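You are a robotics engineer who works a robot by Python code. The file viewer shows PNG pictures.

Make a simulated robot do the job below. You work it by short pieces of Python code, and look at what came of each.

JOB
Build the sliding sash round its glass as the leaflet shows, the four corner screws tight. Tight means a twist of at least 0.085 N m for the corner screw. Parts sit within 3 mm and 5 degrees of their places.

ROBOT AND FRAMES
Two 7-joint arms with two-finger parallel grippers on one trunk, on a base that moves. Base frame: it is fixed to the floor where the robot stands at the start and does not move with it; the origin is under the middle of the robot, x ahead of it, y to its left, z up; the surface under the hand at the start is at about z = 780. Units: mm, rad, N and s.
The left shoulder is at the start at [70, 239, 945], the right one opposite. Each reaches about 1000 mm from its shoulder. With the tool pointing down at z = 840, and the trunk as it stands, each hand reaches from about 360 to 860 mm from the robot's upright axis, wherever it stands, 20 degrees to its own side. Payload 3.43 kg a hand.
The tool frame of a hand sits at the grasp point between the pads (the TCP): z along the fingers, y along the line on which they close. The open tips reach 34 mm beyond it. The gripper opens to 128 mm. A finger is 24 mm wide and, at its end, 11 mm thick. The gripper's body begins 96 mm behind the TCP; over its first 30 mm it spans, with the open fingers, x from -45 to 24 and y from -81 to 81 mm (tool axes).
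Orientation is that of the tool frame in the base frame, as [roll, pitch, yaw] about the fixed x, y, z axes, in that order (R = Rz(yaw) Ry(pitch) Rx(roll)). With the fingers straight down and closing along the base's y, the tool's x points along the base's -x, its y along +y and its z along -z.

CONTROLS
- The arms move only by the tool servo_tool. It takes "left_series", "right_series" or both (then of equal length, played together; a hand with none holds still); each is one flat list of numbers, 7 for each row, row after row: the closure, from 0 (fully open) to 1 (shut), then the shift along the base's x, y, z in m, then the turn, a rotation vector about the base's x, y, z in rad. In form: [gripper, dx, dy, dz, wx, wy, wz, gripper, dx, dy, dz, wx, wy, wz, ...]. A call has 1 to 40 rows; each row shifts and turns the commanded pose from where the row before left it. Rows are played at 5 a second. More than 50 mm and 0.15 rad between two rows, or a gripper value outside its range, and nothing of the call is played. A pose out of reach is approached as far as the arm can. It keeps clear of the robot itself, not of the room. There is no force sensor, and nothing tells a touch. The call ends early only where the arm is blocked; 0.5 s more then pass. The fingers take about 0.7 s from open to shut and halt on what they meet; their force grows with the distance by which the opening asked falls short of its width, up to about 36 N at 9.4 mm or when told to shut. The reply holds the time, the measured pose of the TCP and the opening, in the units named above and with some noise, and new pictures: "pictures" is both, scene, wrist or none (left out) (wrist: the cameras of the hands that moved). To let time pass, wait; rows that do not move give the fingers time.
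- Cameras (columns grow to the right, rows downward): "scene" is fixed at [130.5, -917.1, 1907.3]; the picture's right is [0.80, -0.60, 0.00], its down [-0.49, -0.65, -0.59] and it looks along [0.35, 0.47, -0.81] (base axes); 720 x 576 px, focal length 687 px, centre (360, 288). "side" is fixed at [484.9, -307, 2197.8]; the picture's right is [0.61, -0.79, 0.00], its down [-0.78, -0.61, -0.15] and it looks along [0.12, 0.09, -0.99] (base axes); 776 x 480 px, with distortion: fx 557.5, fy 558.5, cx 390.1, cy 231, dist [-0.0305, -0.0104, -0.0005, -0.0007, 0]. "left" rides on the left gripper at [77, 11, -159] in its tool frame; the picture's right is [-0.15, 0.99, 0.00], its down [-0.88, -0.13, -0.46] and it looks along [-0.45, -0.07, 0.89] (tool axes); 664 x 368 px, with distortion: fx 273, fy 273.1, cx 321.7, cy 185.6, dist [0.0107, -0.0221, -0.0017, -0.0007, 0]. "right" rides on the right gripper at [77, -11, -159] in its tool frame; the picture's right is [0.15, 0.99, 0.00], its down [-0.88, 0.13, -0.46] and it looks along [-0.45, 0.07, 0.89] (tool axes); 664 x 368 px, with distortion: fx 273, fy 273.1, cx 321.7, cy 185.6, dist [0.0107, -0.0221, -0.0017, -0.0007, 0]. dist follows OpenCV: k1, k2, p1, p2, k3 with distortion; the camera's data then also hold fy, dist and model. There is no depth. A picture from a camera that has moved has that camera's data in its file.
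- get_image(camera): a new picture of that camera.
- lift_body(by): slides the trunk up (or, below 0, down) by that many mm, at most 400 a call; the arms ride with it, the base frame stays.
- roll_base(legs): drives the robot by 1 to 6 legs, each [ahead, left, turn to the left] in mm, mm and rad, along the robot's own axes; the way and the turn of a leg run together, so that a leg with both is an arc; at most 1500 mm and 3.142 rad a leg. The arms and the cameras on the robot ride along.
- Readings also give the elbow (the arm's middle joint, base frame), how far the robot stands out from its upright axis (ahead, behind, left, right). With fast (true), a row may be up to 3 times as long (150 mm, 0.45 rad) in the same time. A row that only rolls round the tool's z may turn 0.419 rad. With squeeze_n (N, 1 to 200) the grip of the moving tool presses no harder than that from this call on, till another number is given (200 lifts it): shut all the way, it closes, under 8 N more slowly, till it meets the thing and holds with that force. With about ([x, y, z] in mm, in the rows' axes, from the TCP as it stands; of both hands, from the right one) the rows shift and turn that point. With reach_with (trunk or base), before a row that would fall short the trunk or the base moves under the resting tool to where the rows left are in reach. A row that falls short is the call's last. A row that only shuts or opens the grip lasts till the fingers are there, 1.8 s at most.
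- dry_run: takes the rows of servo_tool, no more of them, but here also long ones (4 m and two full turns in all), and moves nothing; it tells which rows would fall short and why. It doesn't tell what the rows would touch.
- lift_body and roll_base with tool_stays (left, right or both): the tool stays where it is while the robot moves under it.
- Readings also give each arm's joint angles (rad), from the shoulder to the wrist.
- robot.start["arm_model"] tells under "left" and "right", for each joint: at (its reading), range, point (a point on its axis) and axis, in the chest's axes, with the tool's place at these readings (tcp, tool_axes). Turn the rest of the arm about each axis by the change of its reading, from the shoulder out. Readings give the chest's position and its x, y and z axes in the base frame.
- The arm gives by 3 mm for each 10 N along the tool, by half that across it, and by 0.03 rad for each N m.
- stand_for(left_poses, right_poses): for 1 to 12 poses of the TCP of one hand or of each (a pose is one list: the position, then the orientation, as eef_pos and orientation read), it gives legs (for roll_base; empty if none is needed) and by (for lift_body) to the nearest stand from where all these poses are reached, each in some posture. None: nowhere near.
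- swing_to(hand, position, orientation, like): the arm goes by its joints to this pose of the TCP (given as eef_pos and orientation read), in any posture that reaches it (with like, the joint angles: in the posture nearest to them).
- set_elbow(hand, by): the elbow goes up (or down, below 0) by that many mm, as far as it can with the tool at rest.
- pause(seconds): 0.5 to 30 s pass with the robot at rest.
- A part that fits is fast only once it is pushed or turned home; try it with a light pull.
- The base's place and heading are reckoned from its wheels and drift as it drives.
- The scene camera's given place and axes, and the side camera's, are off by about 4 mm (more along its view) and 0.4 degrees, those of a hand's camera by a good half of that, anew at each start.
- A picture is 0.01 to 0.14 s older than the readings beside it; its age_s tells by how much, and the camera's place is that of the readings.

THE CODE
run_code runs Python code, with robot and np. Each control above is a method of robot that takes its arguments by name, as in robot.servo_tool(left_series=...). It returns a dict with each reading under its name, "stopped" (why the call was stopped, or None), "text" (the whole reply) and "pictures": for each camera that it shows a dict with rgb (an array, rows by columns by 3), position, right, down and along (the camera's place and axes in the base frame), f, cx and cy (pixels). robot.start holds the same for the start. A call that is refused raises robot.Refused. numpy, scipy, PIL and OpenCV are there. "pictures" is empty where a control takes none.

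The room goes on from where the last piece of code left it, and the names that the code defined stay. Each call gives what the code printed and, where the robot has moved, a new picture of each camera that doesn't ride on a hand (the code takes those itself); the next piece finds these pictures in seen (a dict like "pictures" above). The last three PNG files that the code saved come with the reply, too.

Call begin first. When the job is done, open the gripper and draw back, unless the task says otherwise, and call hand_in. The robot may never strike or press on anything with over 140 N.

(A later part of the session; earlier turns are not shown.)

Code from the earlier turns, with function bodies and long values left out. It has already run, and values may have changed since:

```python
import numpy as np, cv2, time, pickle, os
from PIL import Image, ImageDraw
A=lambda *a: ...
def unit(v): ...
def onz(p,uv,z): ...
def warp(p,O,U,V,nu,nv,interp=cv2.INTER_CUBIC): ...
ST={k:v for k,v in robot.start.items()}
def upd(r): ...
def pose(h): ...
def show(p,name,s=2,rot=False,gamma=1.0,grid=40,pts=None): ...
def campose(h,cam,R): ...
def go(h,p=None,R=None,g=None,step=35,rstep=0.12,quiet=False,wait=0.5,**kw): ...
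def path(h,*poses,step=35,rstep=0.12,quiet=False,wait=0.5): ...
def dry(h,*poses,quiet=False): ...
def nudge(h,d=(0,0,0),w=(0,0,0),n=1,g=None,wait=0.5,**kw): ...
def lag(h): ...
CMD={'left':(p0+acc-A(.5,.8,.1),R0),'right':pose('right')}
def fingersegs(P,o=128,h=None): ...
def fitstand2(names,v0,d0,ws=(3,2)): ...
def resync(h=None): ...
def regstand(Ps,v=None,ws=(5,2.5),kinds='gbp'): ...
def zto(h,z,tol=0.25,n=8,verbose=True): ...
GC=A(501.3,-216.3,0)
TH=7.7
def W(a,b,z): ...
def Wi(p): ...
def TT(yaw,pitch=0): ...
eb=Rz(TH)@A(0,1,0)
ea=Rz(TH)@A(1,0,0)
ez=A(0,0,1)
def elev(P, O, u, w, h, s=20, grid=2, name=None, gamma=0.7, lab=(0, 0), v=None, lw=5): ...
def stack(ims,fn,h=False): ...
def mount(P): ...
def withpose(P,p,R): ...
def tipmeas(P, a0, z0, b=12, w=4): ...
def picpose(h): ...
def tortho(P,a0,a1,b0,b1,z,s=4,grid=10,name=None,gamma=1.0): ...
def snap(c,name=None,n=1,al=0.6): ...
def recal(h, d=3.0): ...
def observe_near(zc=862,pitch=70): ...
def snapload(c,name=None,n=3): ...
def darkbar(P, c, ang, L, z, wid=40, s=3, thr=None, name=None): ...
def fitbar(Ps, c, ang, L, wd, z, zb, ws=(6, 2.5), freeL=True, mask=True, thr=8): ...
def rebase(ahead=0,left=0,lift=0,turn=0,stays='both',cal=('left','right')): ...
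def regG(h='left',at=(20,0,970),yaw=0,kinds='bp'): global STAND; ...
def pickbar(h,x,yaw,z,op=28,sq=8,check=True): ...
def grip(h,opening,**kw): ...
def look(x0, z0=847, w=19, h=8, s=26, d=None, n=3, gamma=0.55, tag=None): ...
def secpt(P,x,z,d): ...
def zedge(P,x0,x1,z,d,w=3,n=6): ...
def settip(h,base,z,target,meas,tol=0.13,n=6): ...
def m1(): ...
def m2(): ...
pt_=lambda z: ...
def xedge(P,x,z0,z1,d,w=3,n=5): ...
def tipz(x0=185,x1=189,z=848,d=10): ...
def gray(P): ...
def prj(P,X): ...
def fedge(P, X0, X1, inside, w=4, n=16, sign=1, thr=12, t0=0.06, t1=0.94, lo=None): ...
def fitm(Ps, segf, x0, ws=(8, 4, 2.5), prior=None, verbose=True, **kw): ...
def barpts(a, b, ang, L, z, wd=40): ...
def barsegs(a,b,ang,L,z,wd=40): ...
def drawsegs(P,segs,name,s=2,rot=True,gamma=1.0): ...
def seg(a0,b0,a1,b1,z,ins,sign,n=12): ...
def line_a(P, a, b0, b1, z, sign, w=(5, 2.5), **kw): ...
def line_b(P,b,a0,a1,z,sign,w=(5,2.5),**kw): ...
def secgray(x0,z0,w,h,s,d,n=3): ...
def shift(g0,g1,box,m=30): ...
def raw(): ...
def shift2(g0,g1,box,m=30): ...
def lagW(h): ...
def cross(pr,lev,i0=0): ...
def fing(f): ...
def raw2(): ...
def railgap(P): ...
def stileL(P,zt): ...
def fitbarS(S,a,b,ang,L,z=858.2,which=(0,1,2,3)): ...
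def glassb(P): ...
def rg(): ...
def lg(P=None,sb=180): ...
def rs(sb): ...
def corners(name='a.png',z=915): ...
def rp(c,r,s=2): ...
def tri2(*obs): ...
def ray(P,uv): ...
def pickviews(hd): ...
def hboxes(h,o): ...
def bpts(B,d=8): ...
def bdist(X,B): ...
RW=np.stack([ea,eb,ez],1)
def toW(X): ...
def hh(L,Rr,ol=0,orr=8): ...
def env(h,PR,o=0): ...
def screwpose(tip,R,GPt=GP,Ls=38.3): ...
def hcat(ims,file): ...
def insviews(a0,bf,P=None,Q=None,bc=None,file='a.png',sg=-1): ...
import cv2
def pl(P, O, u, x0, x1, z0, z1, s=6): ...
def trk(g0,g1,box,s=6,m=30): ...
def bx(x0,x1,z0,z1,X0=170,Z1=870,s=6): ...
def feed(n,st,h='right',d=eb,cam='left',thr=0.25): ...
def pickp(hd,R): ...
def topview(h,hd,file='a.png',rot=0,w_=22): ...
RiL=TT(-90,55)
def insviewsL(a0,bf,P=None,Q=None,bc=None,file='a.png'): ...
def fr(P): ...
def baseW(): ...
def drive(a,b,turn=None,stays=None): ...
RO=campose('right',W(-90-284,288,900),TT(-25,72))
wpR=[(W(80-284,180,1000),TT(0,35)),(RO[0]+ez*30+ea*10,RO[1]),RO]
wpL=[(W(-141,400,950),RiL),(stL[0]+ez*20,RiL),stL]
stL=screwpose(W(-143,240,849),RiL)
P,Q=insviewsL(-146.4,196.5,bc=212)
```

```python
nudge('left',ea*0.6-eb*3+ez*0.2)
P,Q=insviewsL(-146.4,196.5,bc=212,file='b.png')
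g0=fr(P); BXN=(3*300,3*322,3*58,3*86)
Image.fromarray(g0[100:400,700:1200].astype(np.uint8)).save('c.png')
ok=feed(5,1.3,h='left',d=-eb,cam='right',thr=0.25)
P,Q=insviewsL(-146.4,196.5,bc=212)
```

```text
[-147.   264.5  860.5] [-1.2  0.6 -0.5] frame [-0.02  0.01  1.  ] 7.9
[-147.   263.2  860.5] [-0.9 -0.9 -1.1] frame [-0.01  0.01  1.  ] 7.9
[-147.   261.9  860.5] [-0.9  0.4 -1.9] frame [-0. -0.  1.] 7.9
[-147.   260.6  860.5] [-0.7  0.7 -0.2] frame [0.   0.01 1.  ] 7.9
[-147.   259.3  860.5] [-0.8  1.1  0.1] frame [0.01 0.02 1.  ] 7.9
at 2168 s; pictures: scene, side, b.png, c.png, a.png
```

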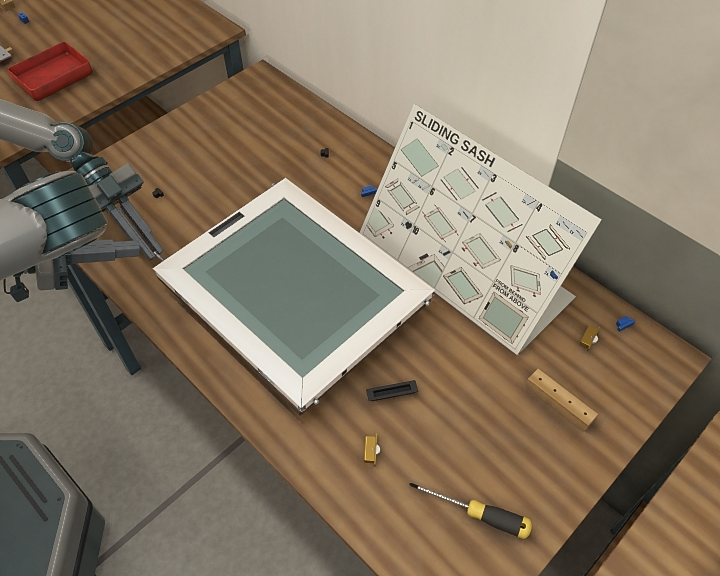

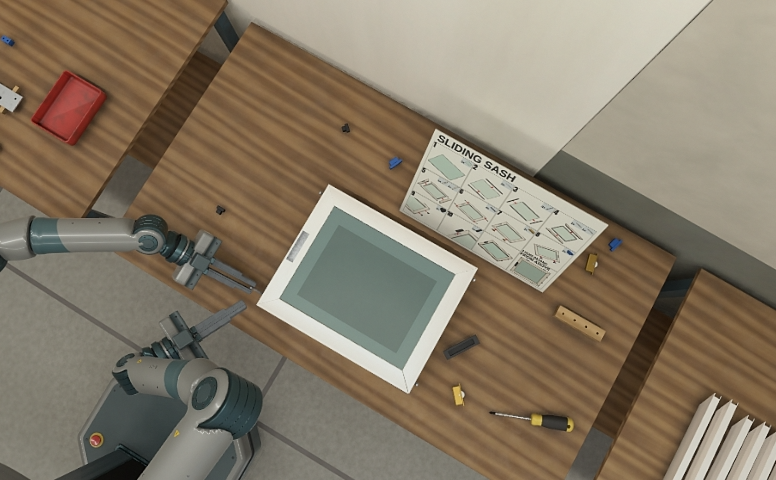

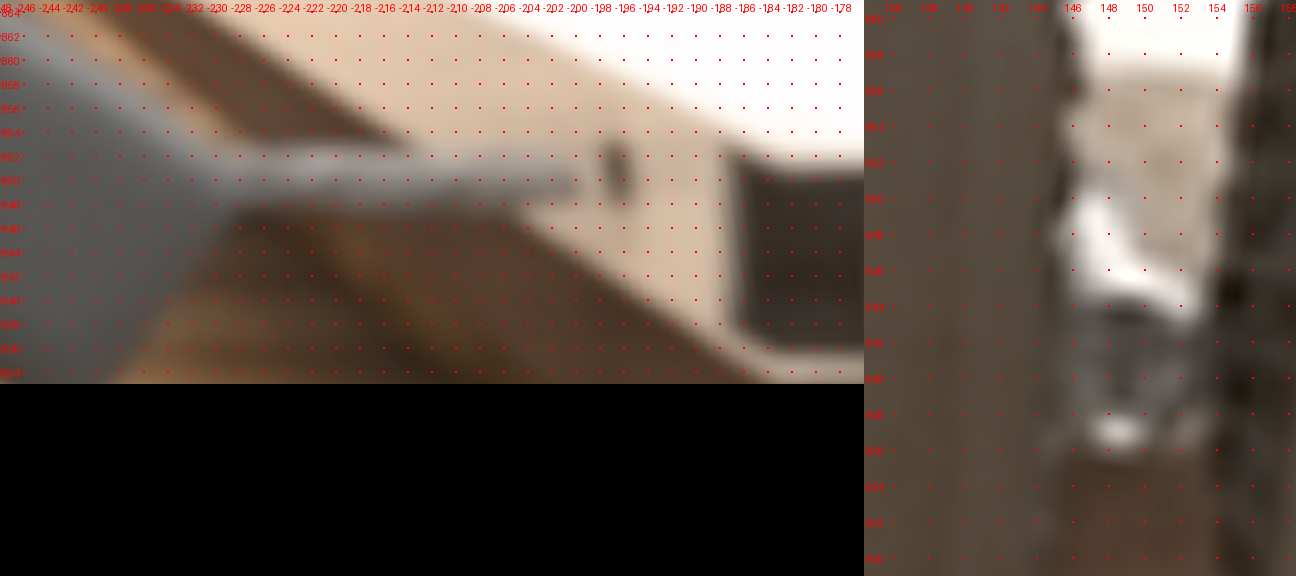

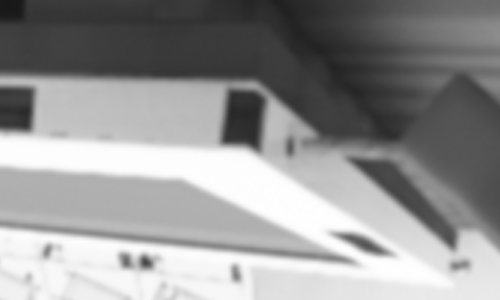

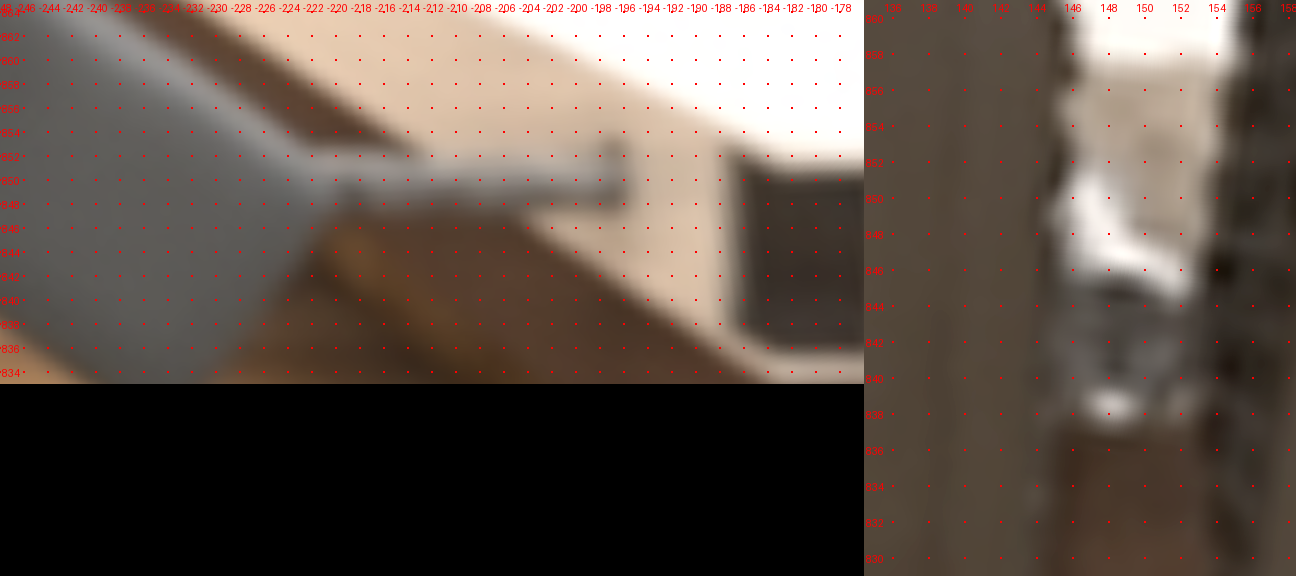

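```python
nudge('left',ez*0.3-eb*1.0)
ok=feed(6,2.0,h='left',d=-eb+0.02*ea,cam='right',thr=0.3) and feed(8,1.35,h='left',d=-eb+0.02*ea,cam='right',thr=0.3)
P,Q=insviewsL(-146.4,196.5,bc=212)
```

```text
[-147.   256.3  860.8] [-0.   1.2  0.4] frame [0.03 0.01 1.  ] 7.9
[-146.9  254.3  860.8] [-1.6  1.4 -0.6] frame [ 0.02 -0.03  1.  ] 7.9
[-146.9  252.3  860.8] [-2.7  0.2 -0.1] frame [-0.01 -0.01  1.  ] 7.9
[-146.8  250.3  860.8] [-1.6  0.7  0.3] frame [ 0.03 -0.03  1.  ] 7.9
[-146.8  248.3  860.8] [-0.7  1.7 -0.1] frame [ 0.04 -0.02  1.  ] 7.9
[-146.8  246.3  860.8] [-0.8  1.9  0.7] frame [ 0.03 -0.04  1.  ] 7.9
[-146.7  245.   860.8] [-0.5  0.1 -0.5] frame [ 0.04 -0.02  1.  ] 7.9
[-146.7  243.6  860.8] [-0.7  1.1  0.8] frame [ 0.04 -0.02  1.  ] 7.9
[-146.7  242.3  860.8] [ 0.8 -0.3 -1. ] frame [ 0.06 -0.03  1.  ] 7.9
[-146.7  240.9  860.8] [0.4 0.1 0.1] frame [ 0.06 -0.04  1.  ] 7.9
[-146.6  239.6  860.8] [0.1 0.  0.3] frame [ 0.06 -0.02  1.  ] 7.9
[-146.6  238.2  860.8] [ 0.3 -0.3  0.9] frame [ 0.06 -0.03  1.  ] 7.9
[-146.6  236.9  860.8] [ 0.1 -0.   1.5] frame [ 0.06 -0.04  1.  ] 7.9
[-146.5  235.5  860.8] [-0.4  0.2 -0.4] frame [ 0.06 -0.03  1.  ] 7.9
at 2183 s; pictures: scene, side, a.png
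```

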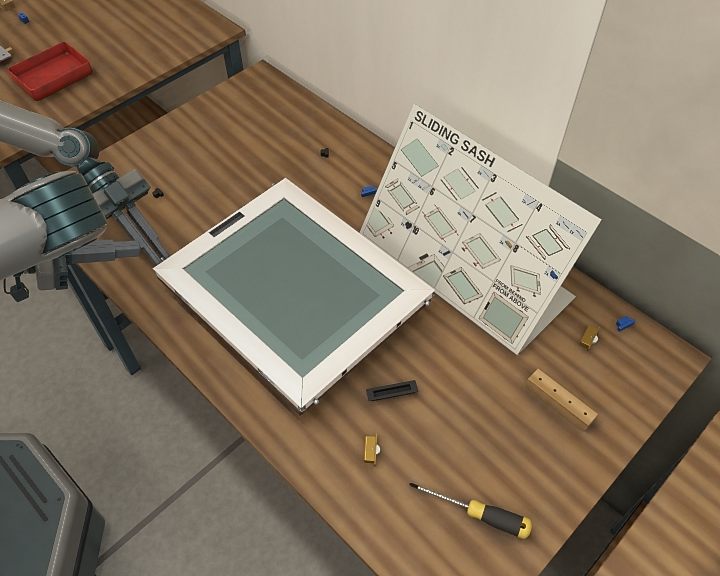

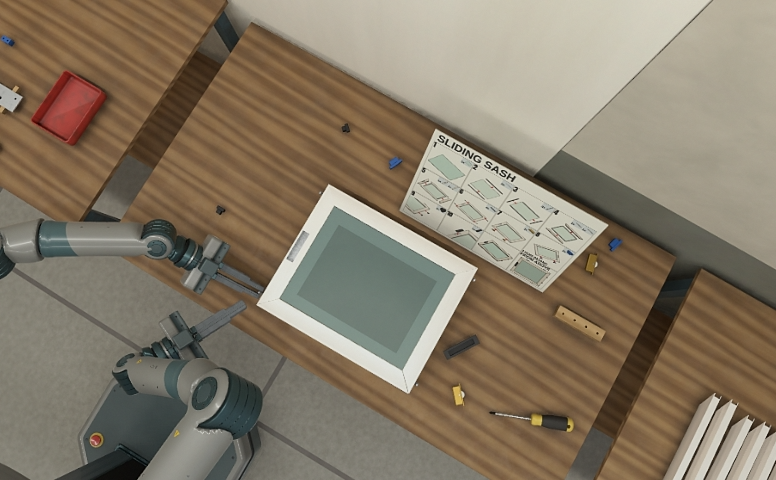

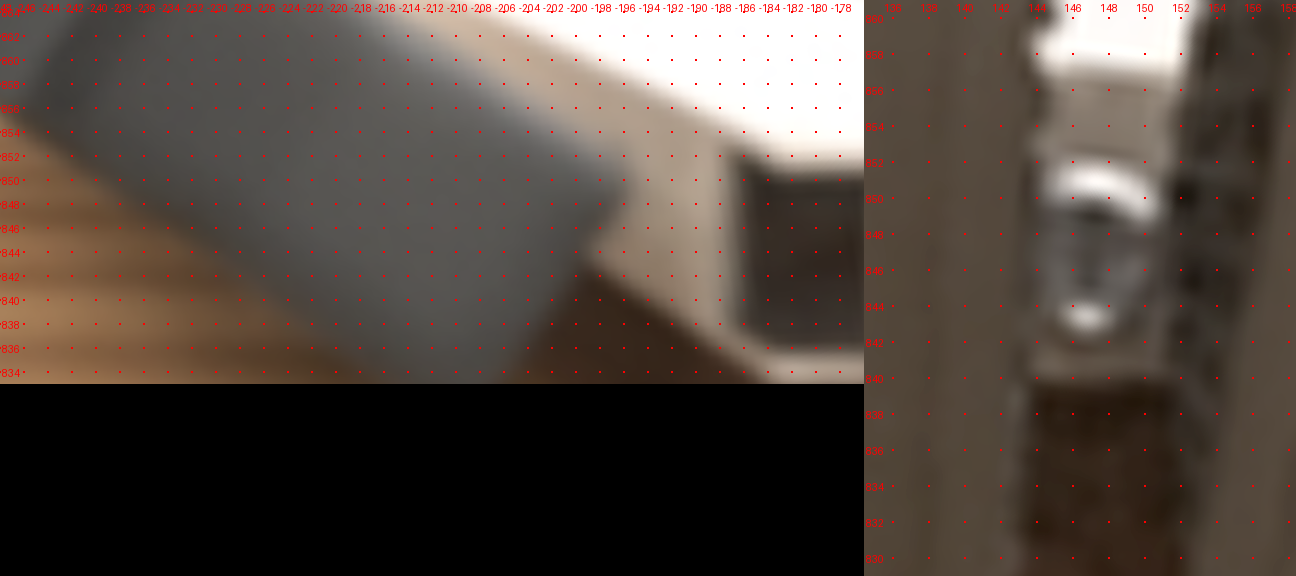

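```python
grip('left',18)
go('left',CMD['left'][0]+eb*20,None,step=8)
insviewsL(-146.4,196.5,bc=212,file='b.png')
grip('left',0)
go('left',CMD['left'][0]-eb*7-ez*0.5,None,step=6)
feed(6,1.05,h='left',d=-eb,cam='right',thr=0.35)
insviewsL(-146.4,196.5,bc=212,file='c.png');
go('left',CMD['left'][0]+eb*22,None,step=6); grip('left',30)
P,Q=insviewsL(-146.4,196.5,bc=212)
```

```text
left opening 18.1
 left at [321.2  16.7 861.2] cmd-meas [ 0.6  0.6 -0.4] [ 0.1 -0.2  0. ] open 18.1
left opening 0.0
 left at [323.5   9.1 861.8] cmd-meas [-0.7  1.2 -1.5] [-0.2 -0.   0. ] open 0.0
[-146.5  247.5  860.3] [-0.1  1.4 -2.1] frame [ 0.11 -0.04  1.  ] 0.0
[-146.5  246.4  860.3] [-1.1  0.9  0.9] frame [ 0.13 -0.03  1.  ] 0.0
[-146.5  245.4  860.3] [-0.8 -0.8 -1.2] frame [ 0.13 -0.04  1.  ] 0.0
[-146.5  244.3  860.3] [-0.8 -1.8 -1.2] frame [ 0.13 -0.03  1.  ] 0.0
[-146.5  243.3  860.3] [-0.7 -0.9 -1.1] frame [ 0.13 -0.03  1.  ] 0.0
[-146.5  242.2  860.3] [-1.  -0.9 -0.8] frame [ 0.14 -0.02  1.  ] 0.0
 left at [321.2  26.4 860.6] cmd-meas [-0.5 -0.5 -0.3] [-0.2 -0.1  0.2] open 0.0
left opening 30.1
at 2199 s; pictures: scene, side, b.png, c.png, a.png
```

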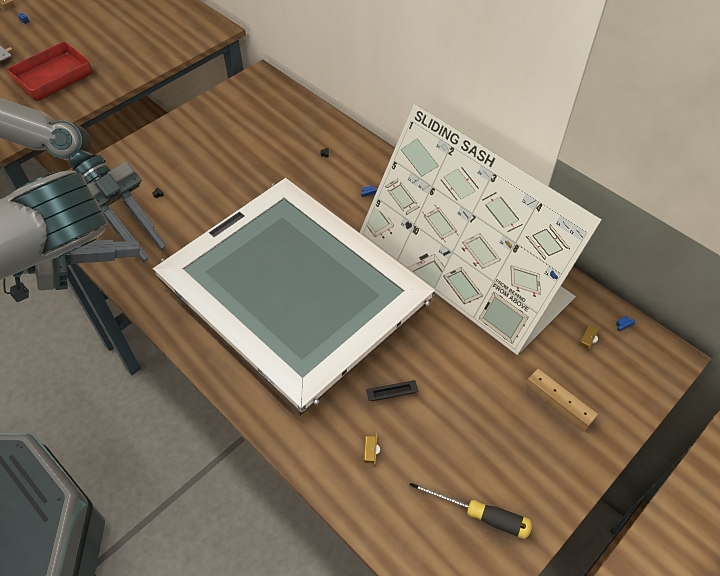

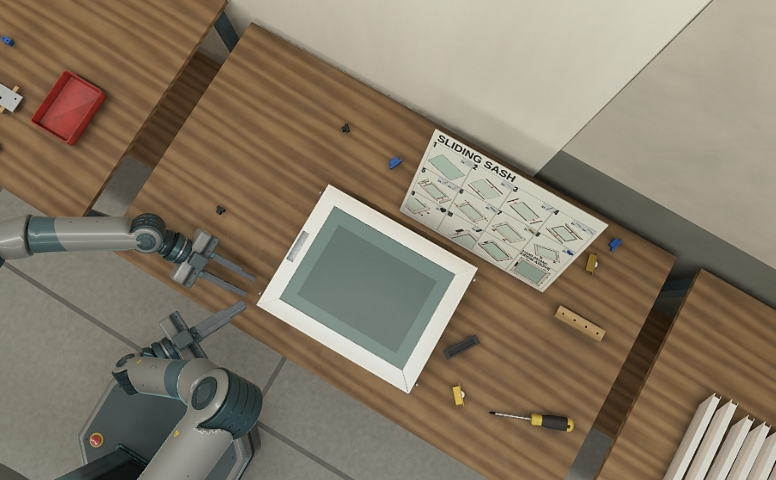

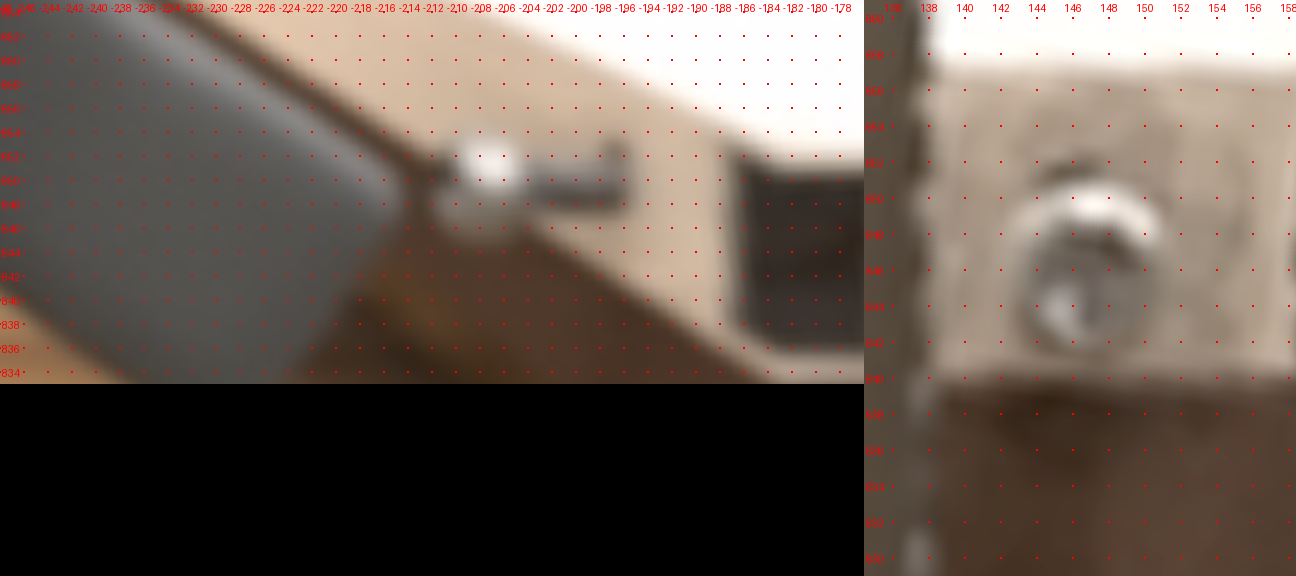

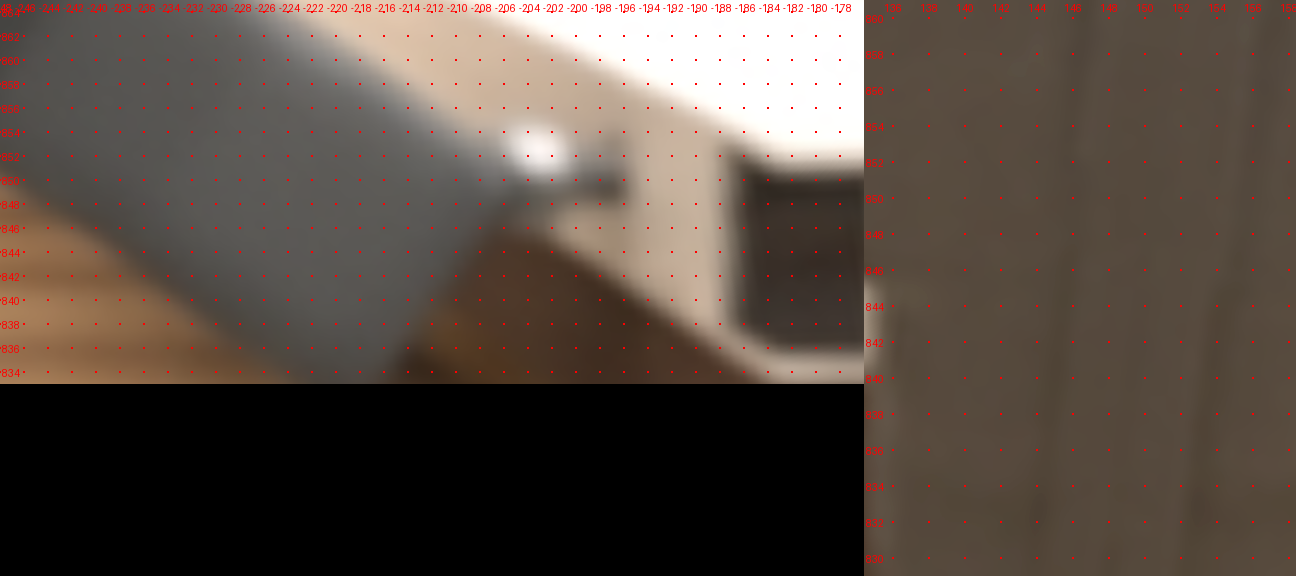

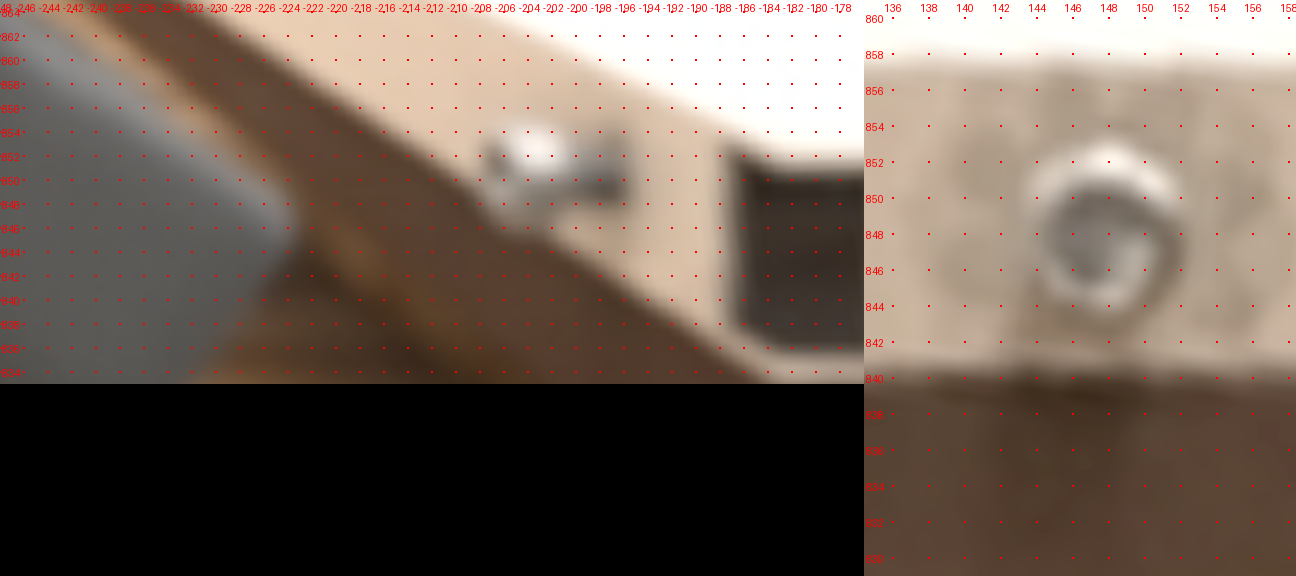

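```python
wpR=[(RO[0]+ez*30-eb*25,RO[1]),(W(80-284,150,1000),TT(0,35)),(W(-270,40,1050),TT(20,20))]
if dry('right',*wpR): path('right',*wpR)
Lc=campose('left',W(-146.5,275,864),TT(-90,76)); print(env('left',Lc,30),Wi(Lc[0]))
wp=[(W(-146,270,905),TT(-90,60)),(W(-146,200,915),TT(-90,76)),(Lc[0]+ez*12,Lc[1]),Lc]
for q in wp: print(env('left',q,30),hh(q,CMD['right'],30,0))
print(dry('left',*wp))
```

```text
5 rows: every row is in reach
 right at [ 227.5 -215.4 1048.6] cmd-meas [0.9 2.6 1.4] [-0.1 -0.  -0.2] open 0.0
{'table': 52, 'sash': 22, 'block': 591, 'leaf': 999} [-157.5    102.095  900.247]
{'table': 97, 'sash': 42, 'block': 735, 'leaf': 999} 229.9
{'table': 67, 'sash': 37, 'block': 674, 'leaf': 999} 168.6
{'table': 64, 'sash': 34, 'block': 593, 'leaf': 999} 117.9
{'table': 52, 'sash': 22, 'block': 591, 'leaf': 999} 128.0
4 rows: every row is in reach
True
at 2203 s; pictures: scene, side
```

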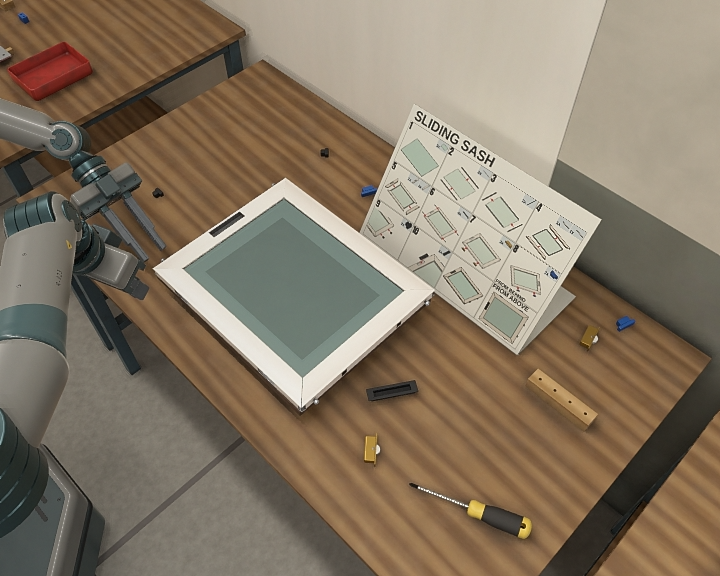

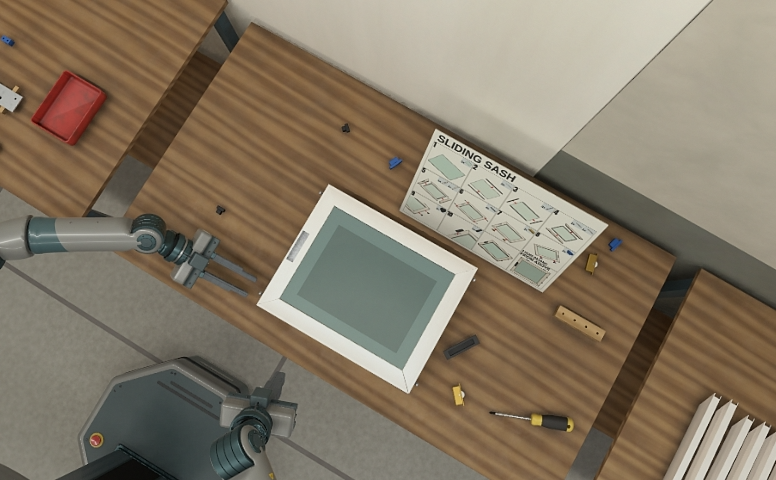

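```python
path('left',*wp[:-1]); go('left',*Lc,step=6)
Q=snap('left','l',n=6); show(Q,'b.png',rot=True)
I=elev(Q,W(-146.5,205.5,849),-ea,9,9,45,grid=2,lab=(146.5,849),gamma=0.9); I.save('a.png')
```

```text
left at [ 331.5 -134.6  911. ] cmd-meas [ 0.  -1.6  1.2] [-0.  -0.2  0.1] open 30.1
 left at [ 332.  -135.   899.2] cmd-meas [-0.5 -1.2  1. ] [-0.  -0.2  0.1] open 30.1
at 2207 s; pictures: scene, side, b.png, a.png
```

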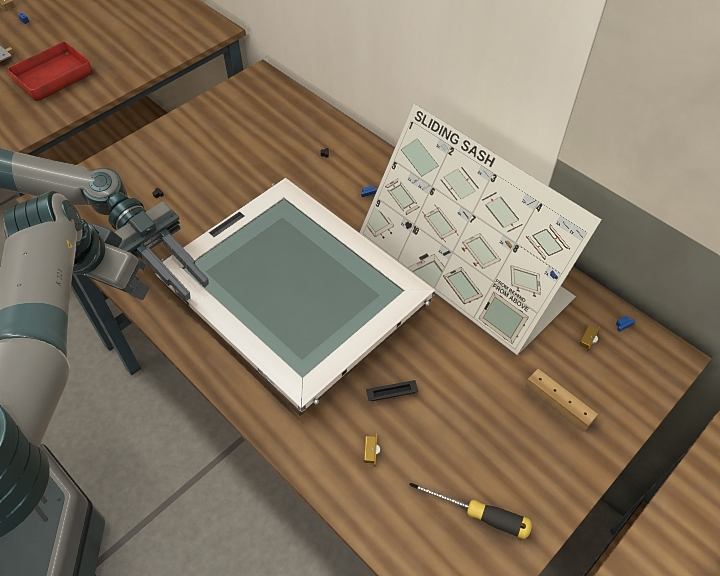

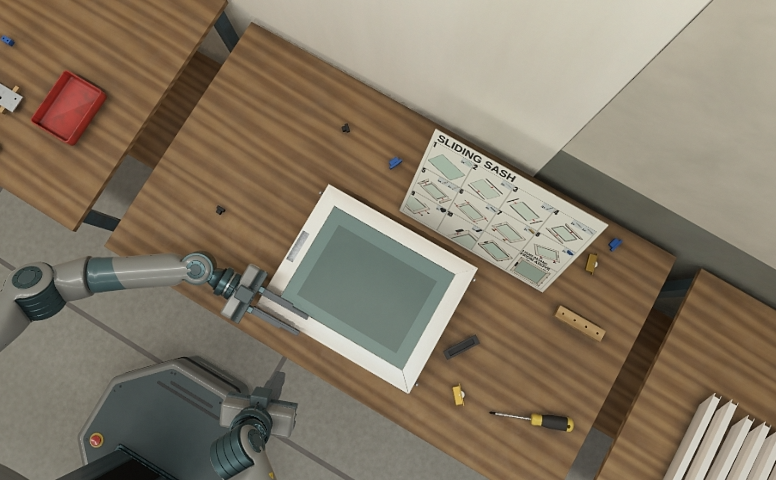

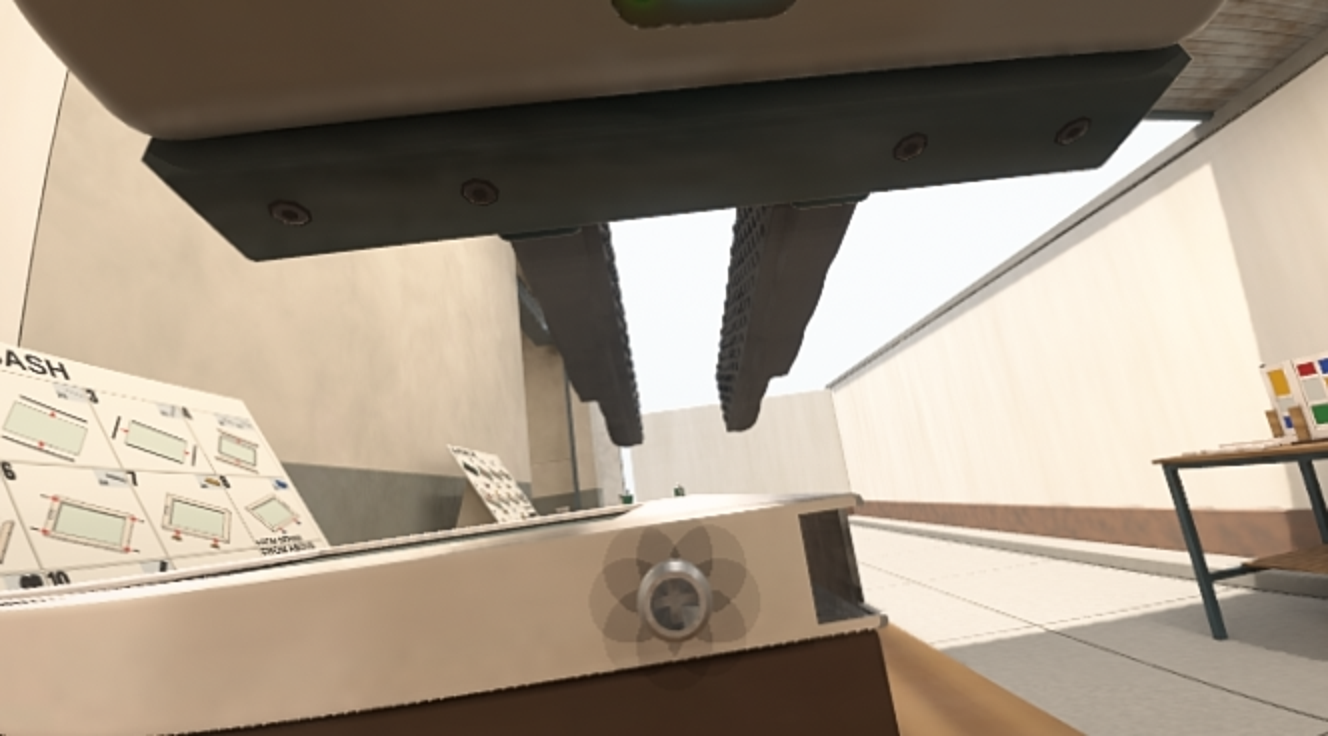

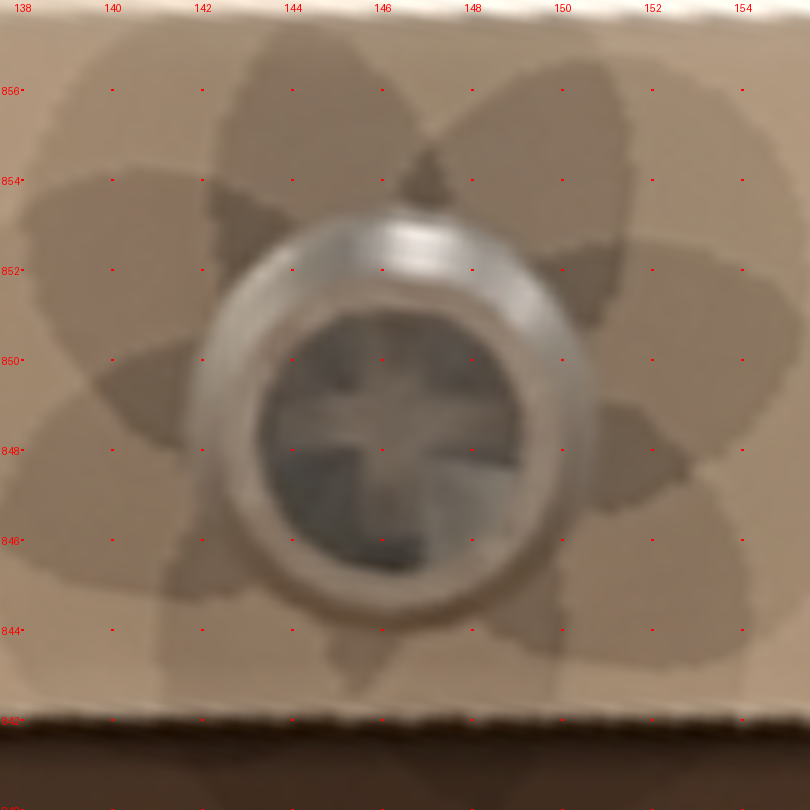

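```python
wp=[(Lc[0]+ez*40,Lc[1]),(W(-160,280,1000),TT(-70,50)),(W(-230,480,1020),TT(-20,35))]
for q in wp: print(env('left',q,30),hh(q,CMD['right'],30,0))
if dry('left',*wp): path('left',*wp)
grip('left',0)
drive(-700,-440); drive(-620,-440,0)
print(ST['left_joint angles'],ST['right_joint angles'])
```

```text
{'table': 92, 'sash': 56, 'block': 598, 'leaf': 999} 96.0
{'table': 189, 'sash': 120, 'block': 771, 'leaf': 999} 188.5
{'table': 205, 'sash': 278, 'block': 977, 'leaf': 999} 289.8
6 rows: every row is in reach
 left at [ 210.2  227.5 1019.9] cmd-meas [-1.1  1.1  0.1] [-0.1 -0.2  0.1] open 30.1
left opening 0.0
drive None [-707.6 -442.5   -1.6] L [-124. -346. 1019.] R [-179. -785. 1048.]
drive None [-623.6 -439.8   -0.1] L [ -38. -327. 1019.] R [ -83. -768. 1050.]
[1.199, 0.679, -1.194, 2.274, 0.874, -1.583, 1.08] [2.105, 1.136, -2.131, 2.218, 1.466, -1.117, 0.733]
at 2224 s; pictures: scene, side
```

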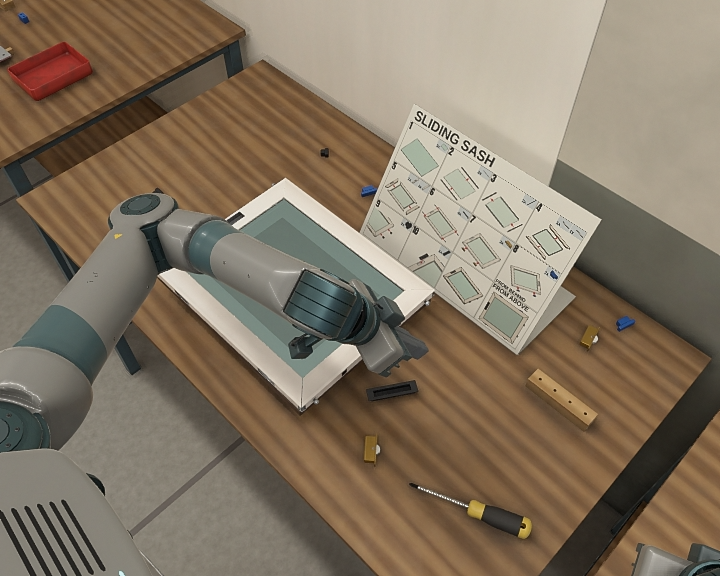

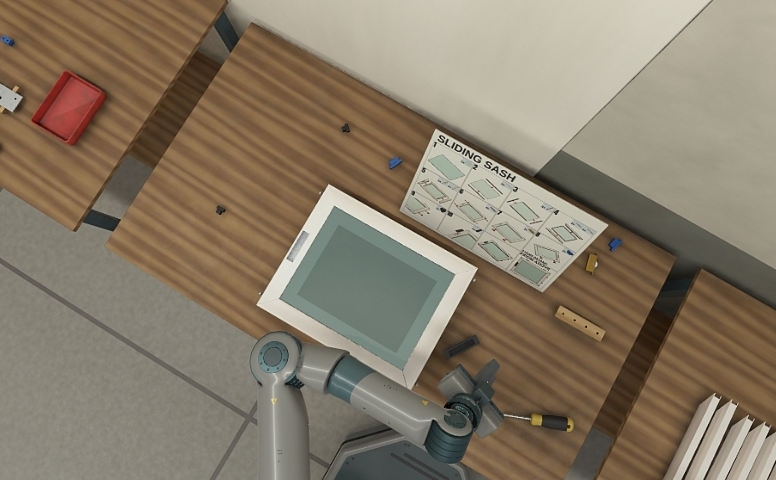

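```python
Lv=campose('left',W(0,-120,1160),TT(-90,-5)); print(Wi(Lv[0]),env('left',Lv))
wp=[(W(-30,-250,1020),TT(-55,15)),Lv]
if dry('left',*wp): path('left',*wp)
nudge('left',ez*2)
P=snap('left','l',n=3); show(P,'b.png',rot=True)
tortho(P,-200,200,-260,-60,858.2,s=3,grid=20,name='a.png')
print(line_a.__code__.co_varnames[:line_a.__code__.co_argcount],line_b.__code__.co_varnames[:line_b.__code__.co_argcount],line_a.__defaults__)
```

```text
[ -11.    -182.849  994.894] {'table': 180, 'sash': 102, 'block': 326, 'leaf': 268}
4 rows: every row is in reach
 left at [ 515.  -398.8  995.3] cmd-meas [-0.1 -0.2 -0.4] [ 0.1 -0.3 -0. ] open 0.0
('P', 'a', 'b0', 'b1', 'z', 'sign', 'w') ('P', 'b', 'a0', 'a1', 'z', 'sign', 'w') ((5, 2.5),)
at 2228 s; pictures: scene, side, b.png, a.png
```

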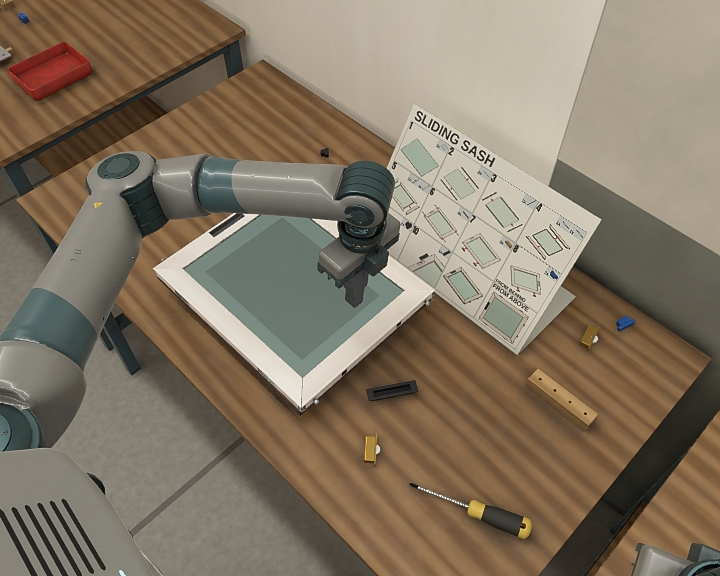

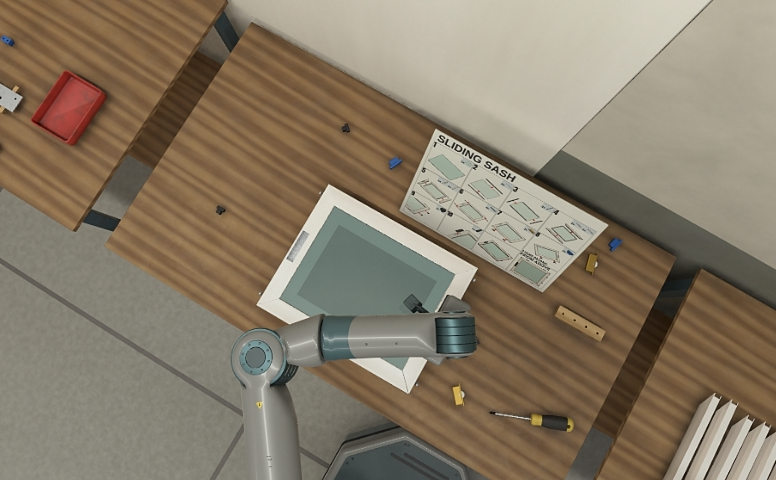

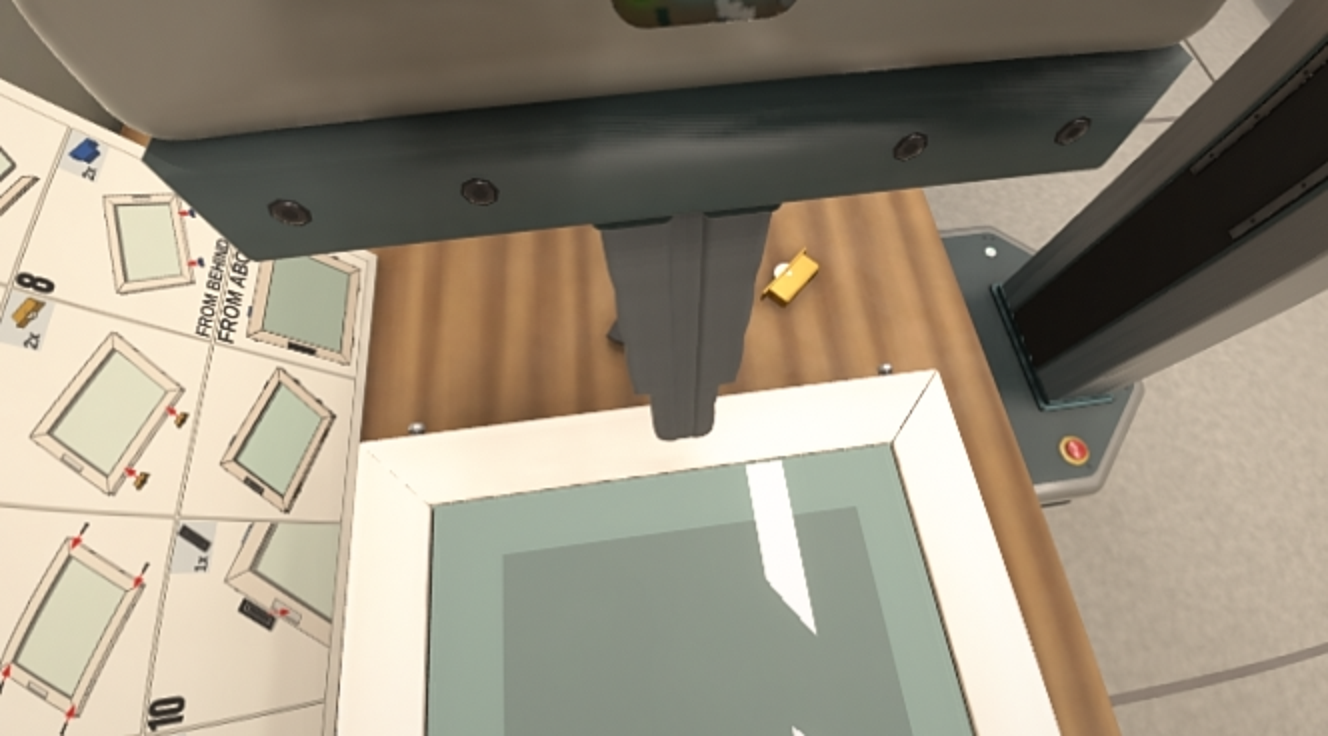

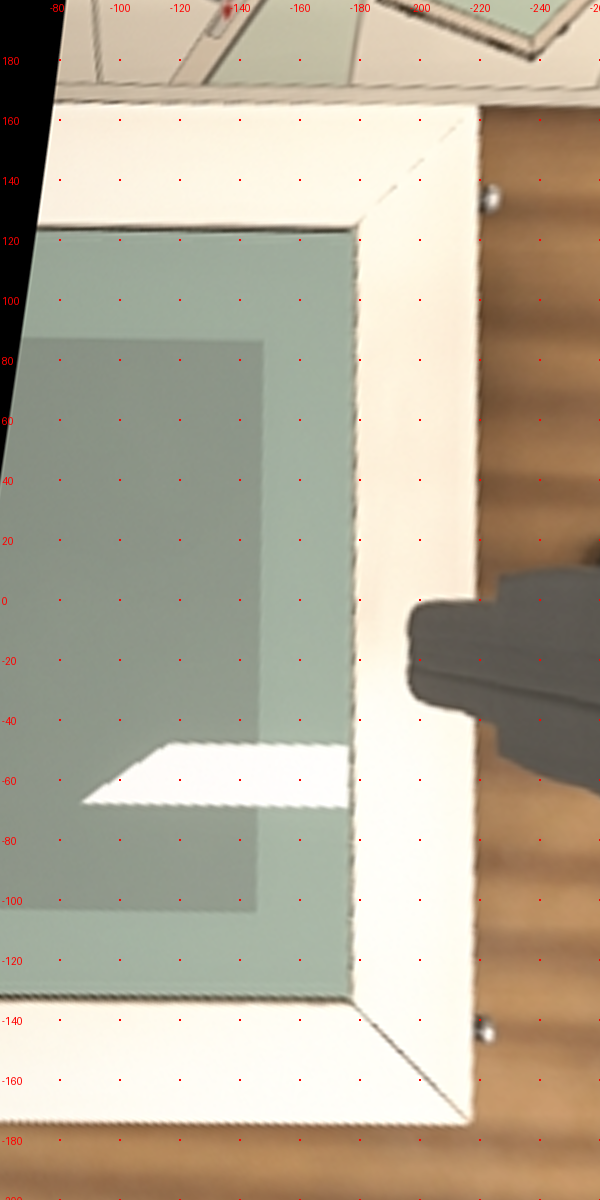

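```python
def reframe(a0,b0,dth):
    global GC,TH,ea,eb,RW
    GC=W(a0,b0,0).copy(); TH=TH+dth
    t=np.radians(TH); ea=A(np.cos(t),np.sin(t),0); eb=A(-np.sin(t),np.cos(t),0); RW=np.stack([ea,eb,ez],1)
    print('GC',GC,'TH',TH)
def edgeprof(P,p0,p1,n,z,w=5,s=8,k=12):
    # offsets of the strongest bright-to-dark edge along n, at k places between p0 and p1 (table coords)
    out=[]
    p0=A(*p0);p1=A(*p1); u=unit(p1-p0); n=A(*n)
    for t in np.linspace(0,1,k):
        c=p0+(p1-p0)*t; O=W(*(c-u*4-n*w),z); U=n[0]*ea+n[1]*eb; V=u[0]*ea+u[1]*eb
        im=warp(P,O,U/s,V/s,int(2*w*s),8*s).astype(float).mean(2).mean(0)
        d=-np.gradient(cv2.GaussianBlur(im[None],(0,0),2)[0]); i=d.argmax()
        lo=max(0,i-8);hi=min(len(d),i+9); ww=np.clip(d[lo:hi]-0.4*d[i],0,None)
        out.append((*(c+n*((np.arange(lo,hi)@ww/ww.sum())/s-w)),d[i]))
    return np.array(out)
def regR(P,b0=-218.5,af=165,an=-174.7,apply=True):
    E=np.vstack([edgeprof(P,(an+50,b0),(-55,b0),(0,-1),858.2,k=6),edgeprof(P,(30,b0),(af-50,b0),(0,-1),858.2,k=6)])
    c=np.polyfit(E[:,0],E[:,1],1)
    F=edgeprof(P,(af,b0+15),(af,b0+110),(1,0),858.2,w=3); N=edgeprof(P,(an,b0+15),(an,b0+110),(-1,0),858.2,w=3)
    print('right',c,np.std(E[:,1]-np.polyval(c,E[:,0])),'far',np.polyfit(F[:,1],F[:,0],1),F[:,0].mean(),'near',np.polyfit(N[:,1],N[:,0],1),N[:,0].mean())
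    th=np.arctan(c[0]); ac=(F[:,0].mean()+N[:,0].mean())/2; bm=F[:,1].mean()
    bc=np.polyval(c,ac)+209.6; ac=ac-(bc-bm)*th
    print(ac,bc,np.degrees(th))
    if apply: reframe(ac,bc,np.degrees(th))
regR(P)
Lv=campose('left',W(-70,-440,1060),TT(-90,10)); print(Wi(Lv[0]),env('left',Lv),hh(Lv,CMD['right'],0,0))
go('left',*Lv); grip('left',100); nudge('left',ez*2)
P=snap('left','l',n=3); show(P,'b.png',rot=True); PA=P
```

```text
right [  -0.007 -218.461] 0.026439840100677625 far [  0.002 165.51 ] 165.2462637502272 near [   0.007 -173.326] -174.4035995064692
-3.6197393970995226 -8.831154575338417 -0.3733300662846293
GC [ 498.896 -225.537    0.   ] TH 7.326669933715371
[ -81.    -543.44   916.786] {'table': 101, 'sash': 271, 'block': 240, 'leaf': 999} 127.5
 left at [ 489.1 -775.3  916.9] cmd-meas [-1.2  0.4 -0.1] [ 0.3 -0.2 -0.1] open 0.0
left opening 99.7
at 2235 s; pictures: scene, side, b.png
```

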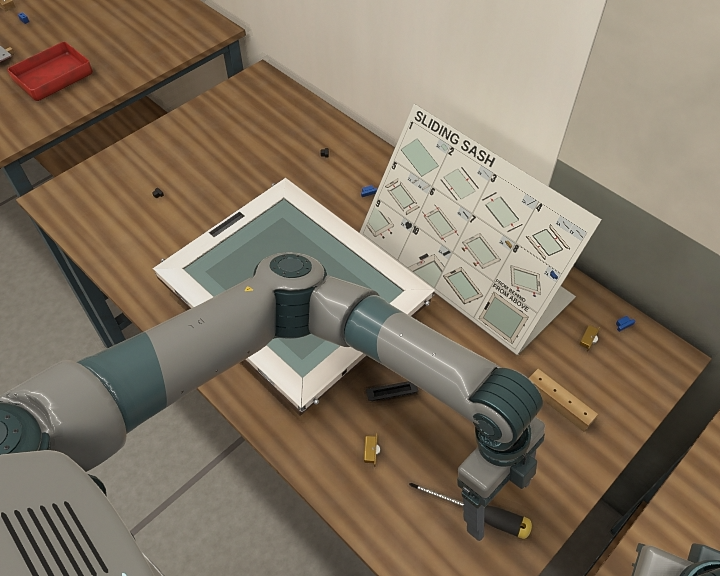

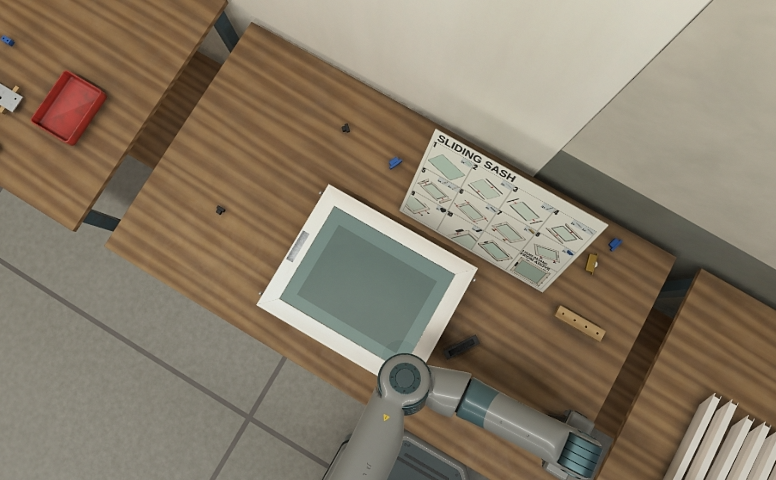

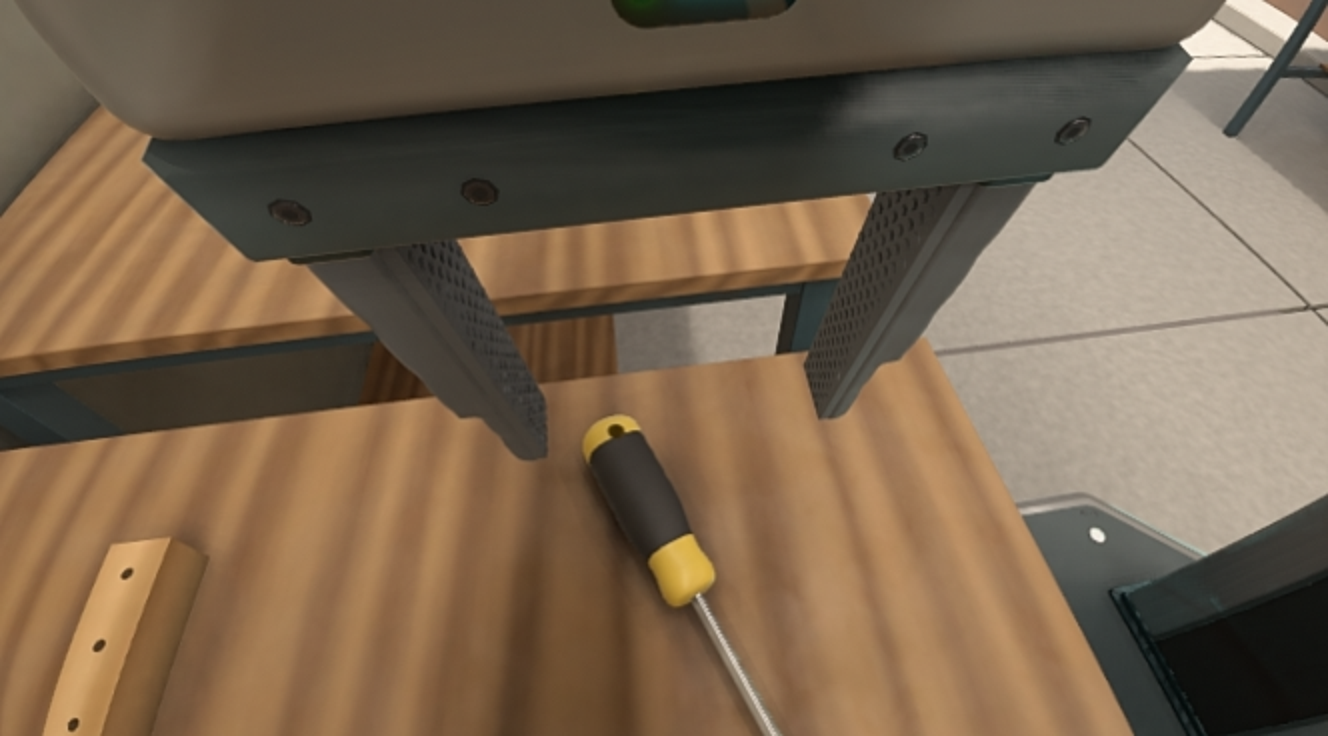

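```python
Lv=campose('left',W(-80,-400,1060),TT(-90,0)); print(Wi(Lv[0]),env('left',Lv))
go('left',*Lv); nudge('left',ez*2)
PB=snap('left','l',n=3)
tortho(PB,-150,10,-630,-390,793,s=5,grid=10,name='a.png')
Lv=campose('left',W(-80,-400,980),TT(-90,40)); print(Wi(Lv[0]),env('left',Lv),hh(Lv,CMD['right'],100,0))
go('left',*Lv); nudge('left',ez*2)
PC=snap('left','l',n=3); show(PC,'b.png',rot=True)
for P,uv in ((PA,(600,290)),(PA,(0,357))): print(Wi(onz(P,rp(*uv),840)))
```

```text
[ -91. -477.  901.] {'table': 87, 'sash': 243, 'block': 245, 'leaf': 352}
 left at [ 469.9 -709.3  900.5] cmd-meas [-0.4 -0.9  0.5] [ 0.2 -0.  -0.1] open 99.7
[ -91.    -561.189  907.694] {'table': 94, 'sash': 194, 'block': 226, 'leaf': 304} 199.7
 left at [ 480.2 -793.5  907.9] cmd-meas [ 0.  -0.2 -0.2] [ 0.1 -0.1  0.2] open 99.7
[ -49.552 -665.379  840.   ]
[ 291.346 -672.265  840.   ]
at 2241 s; pictures: scene, side, a.png, b.png
```

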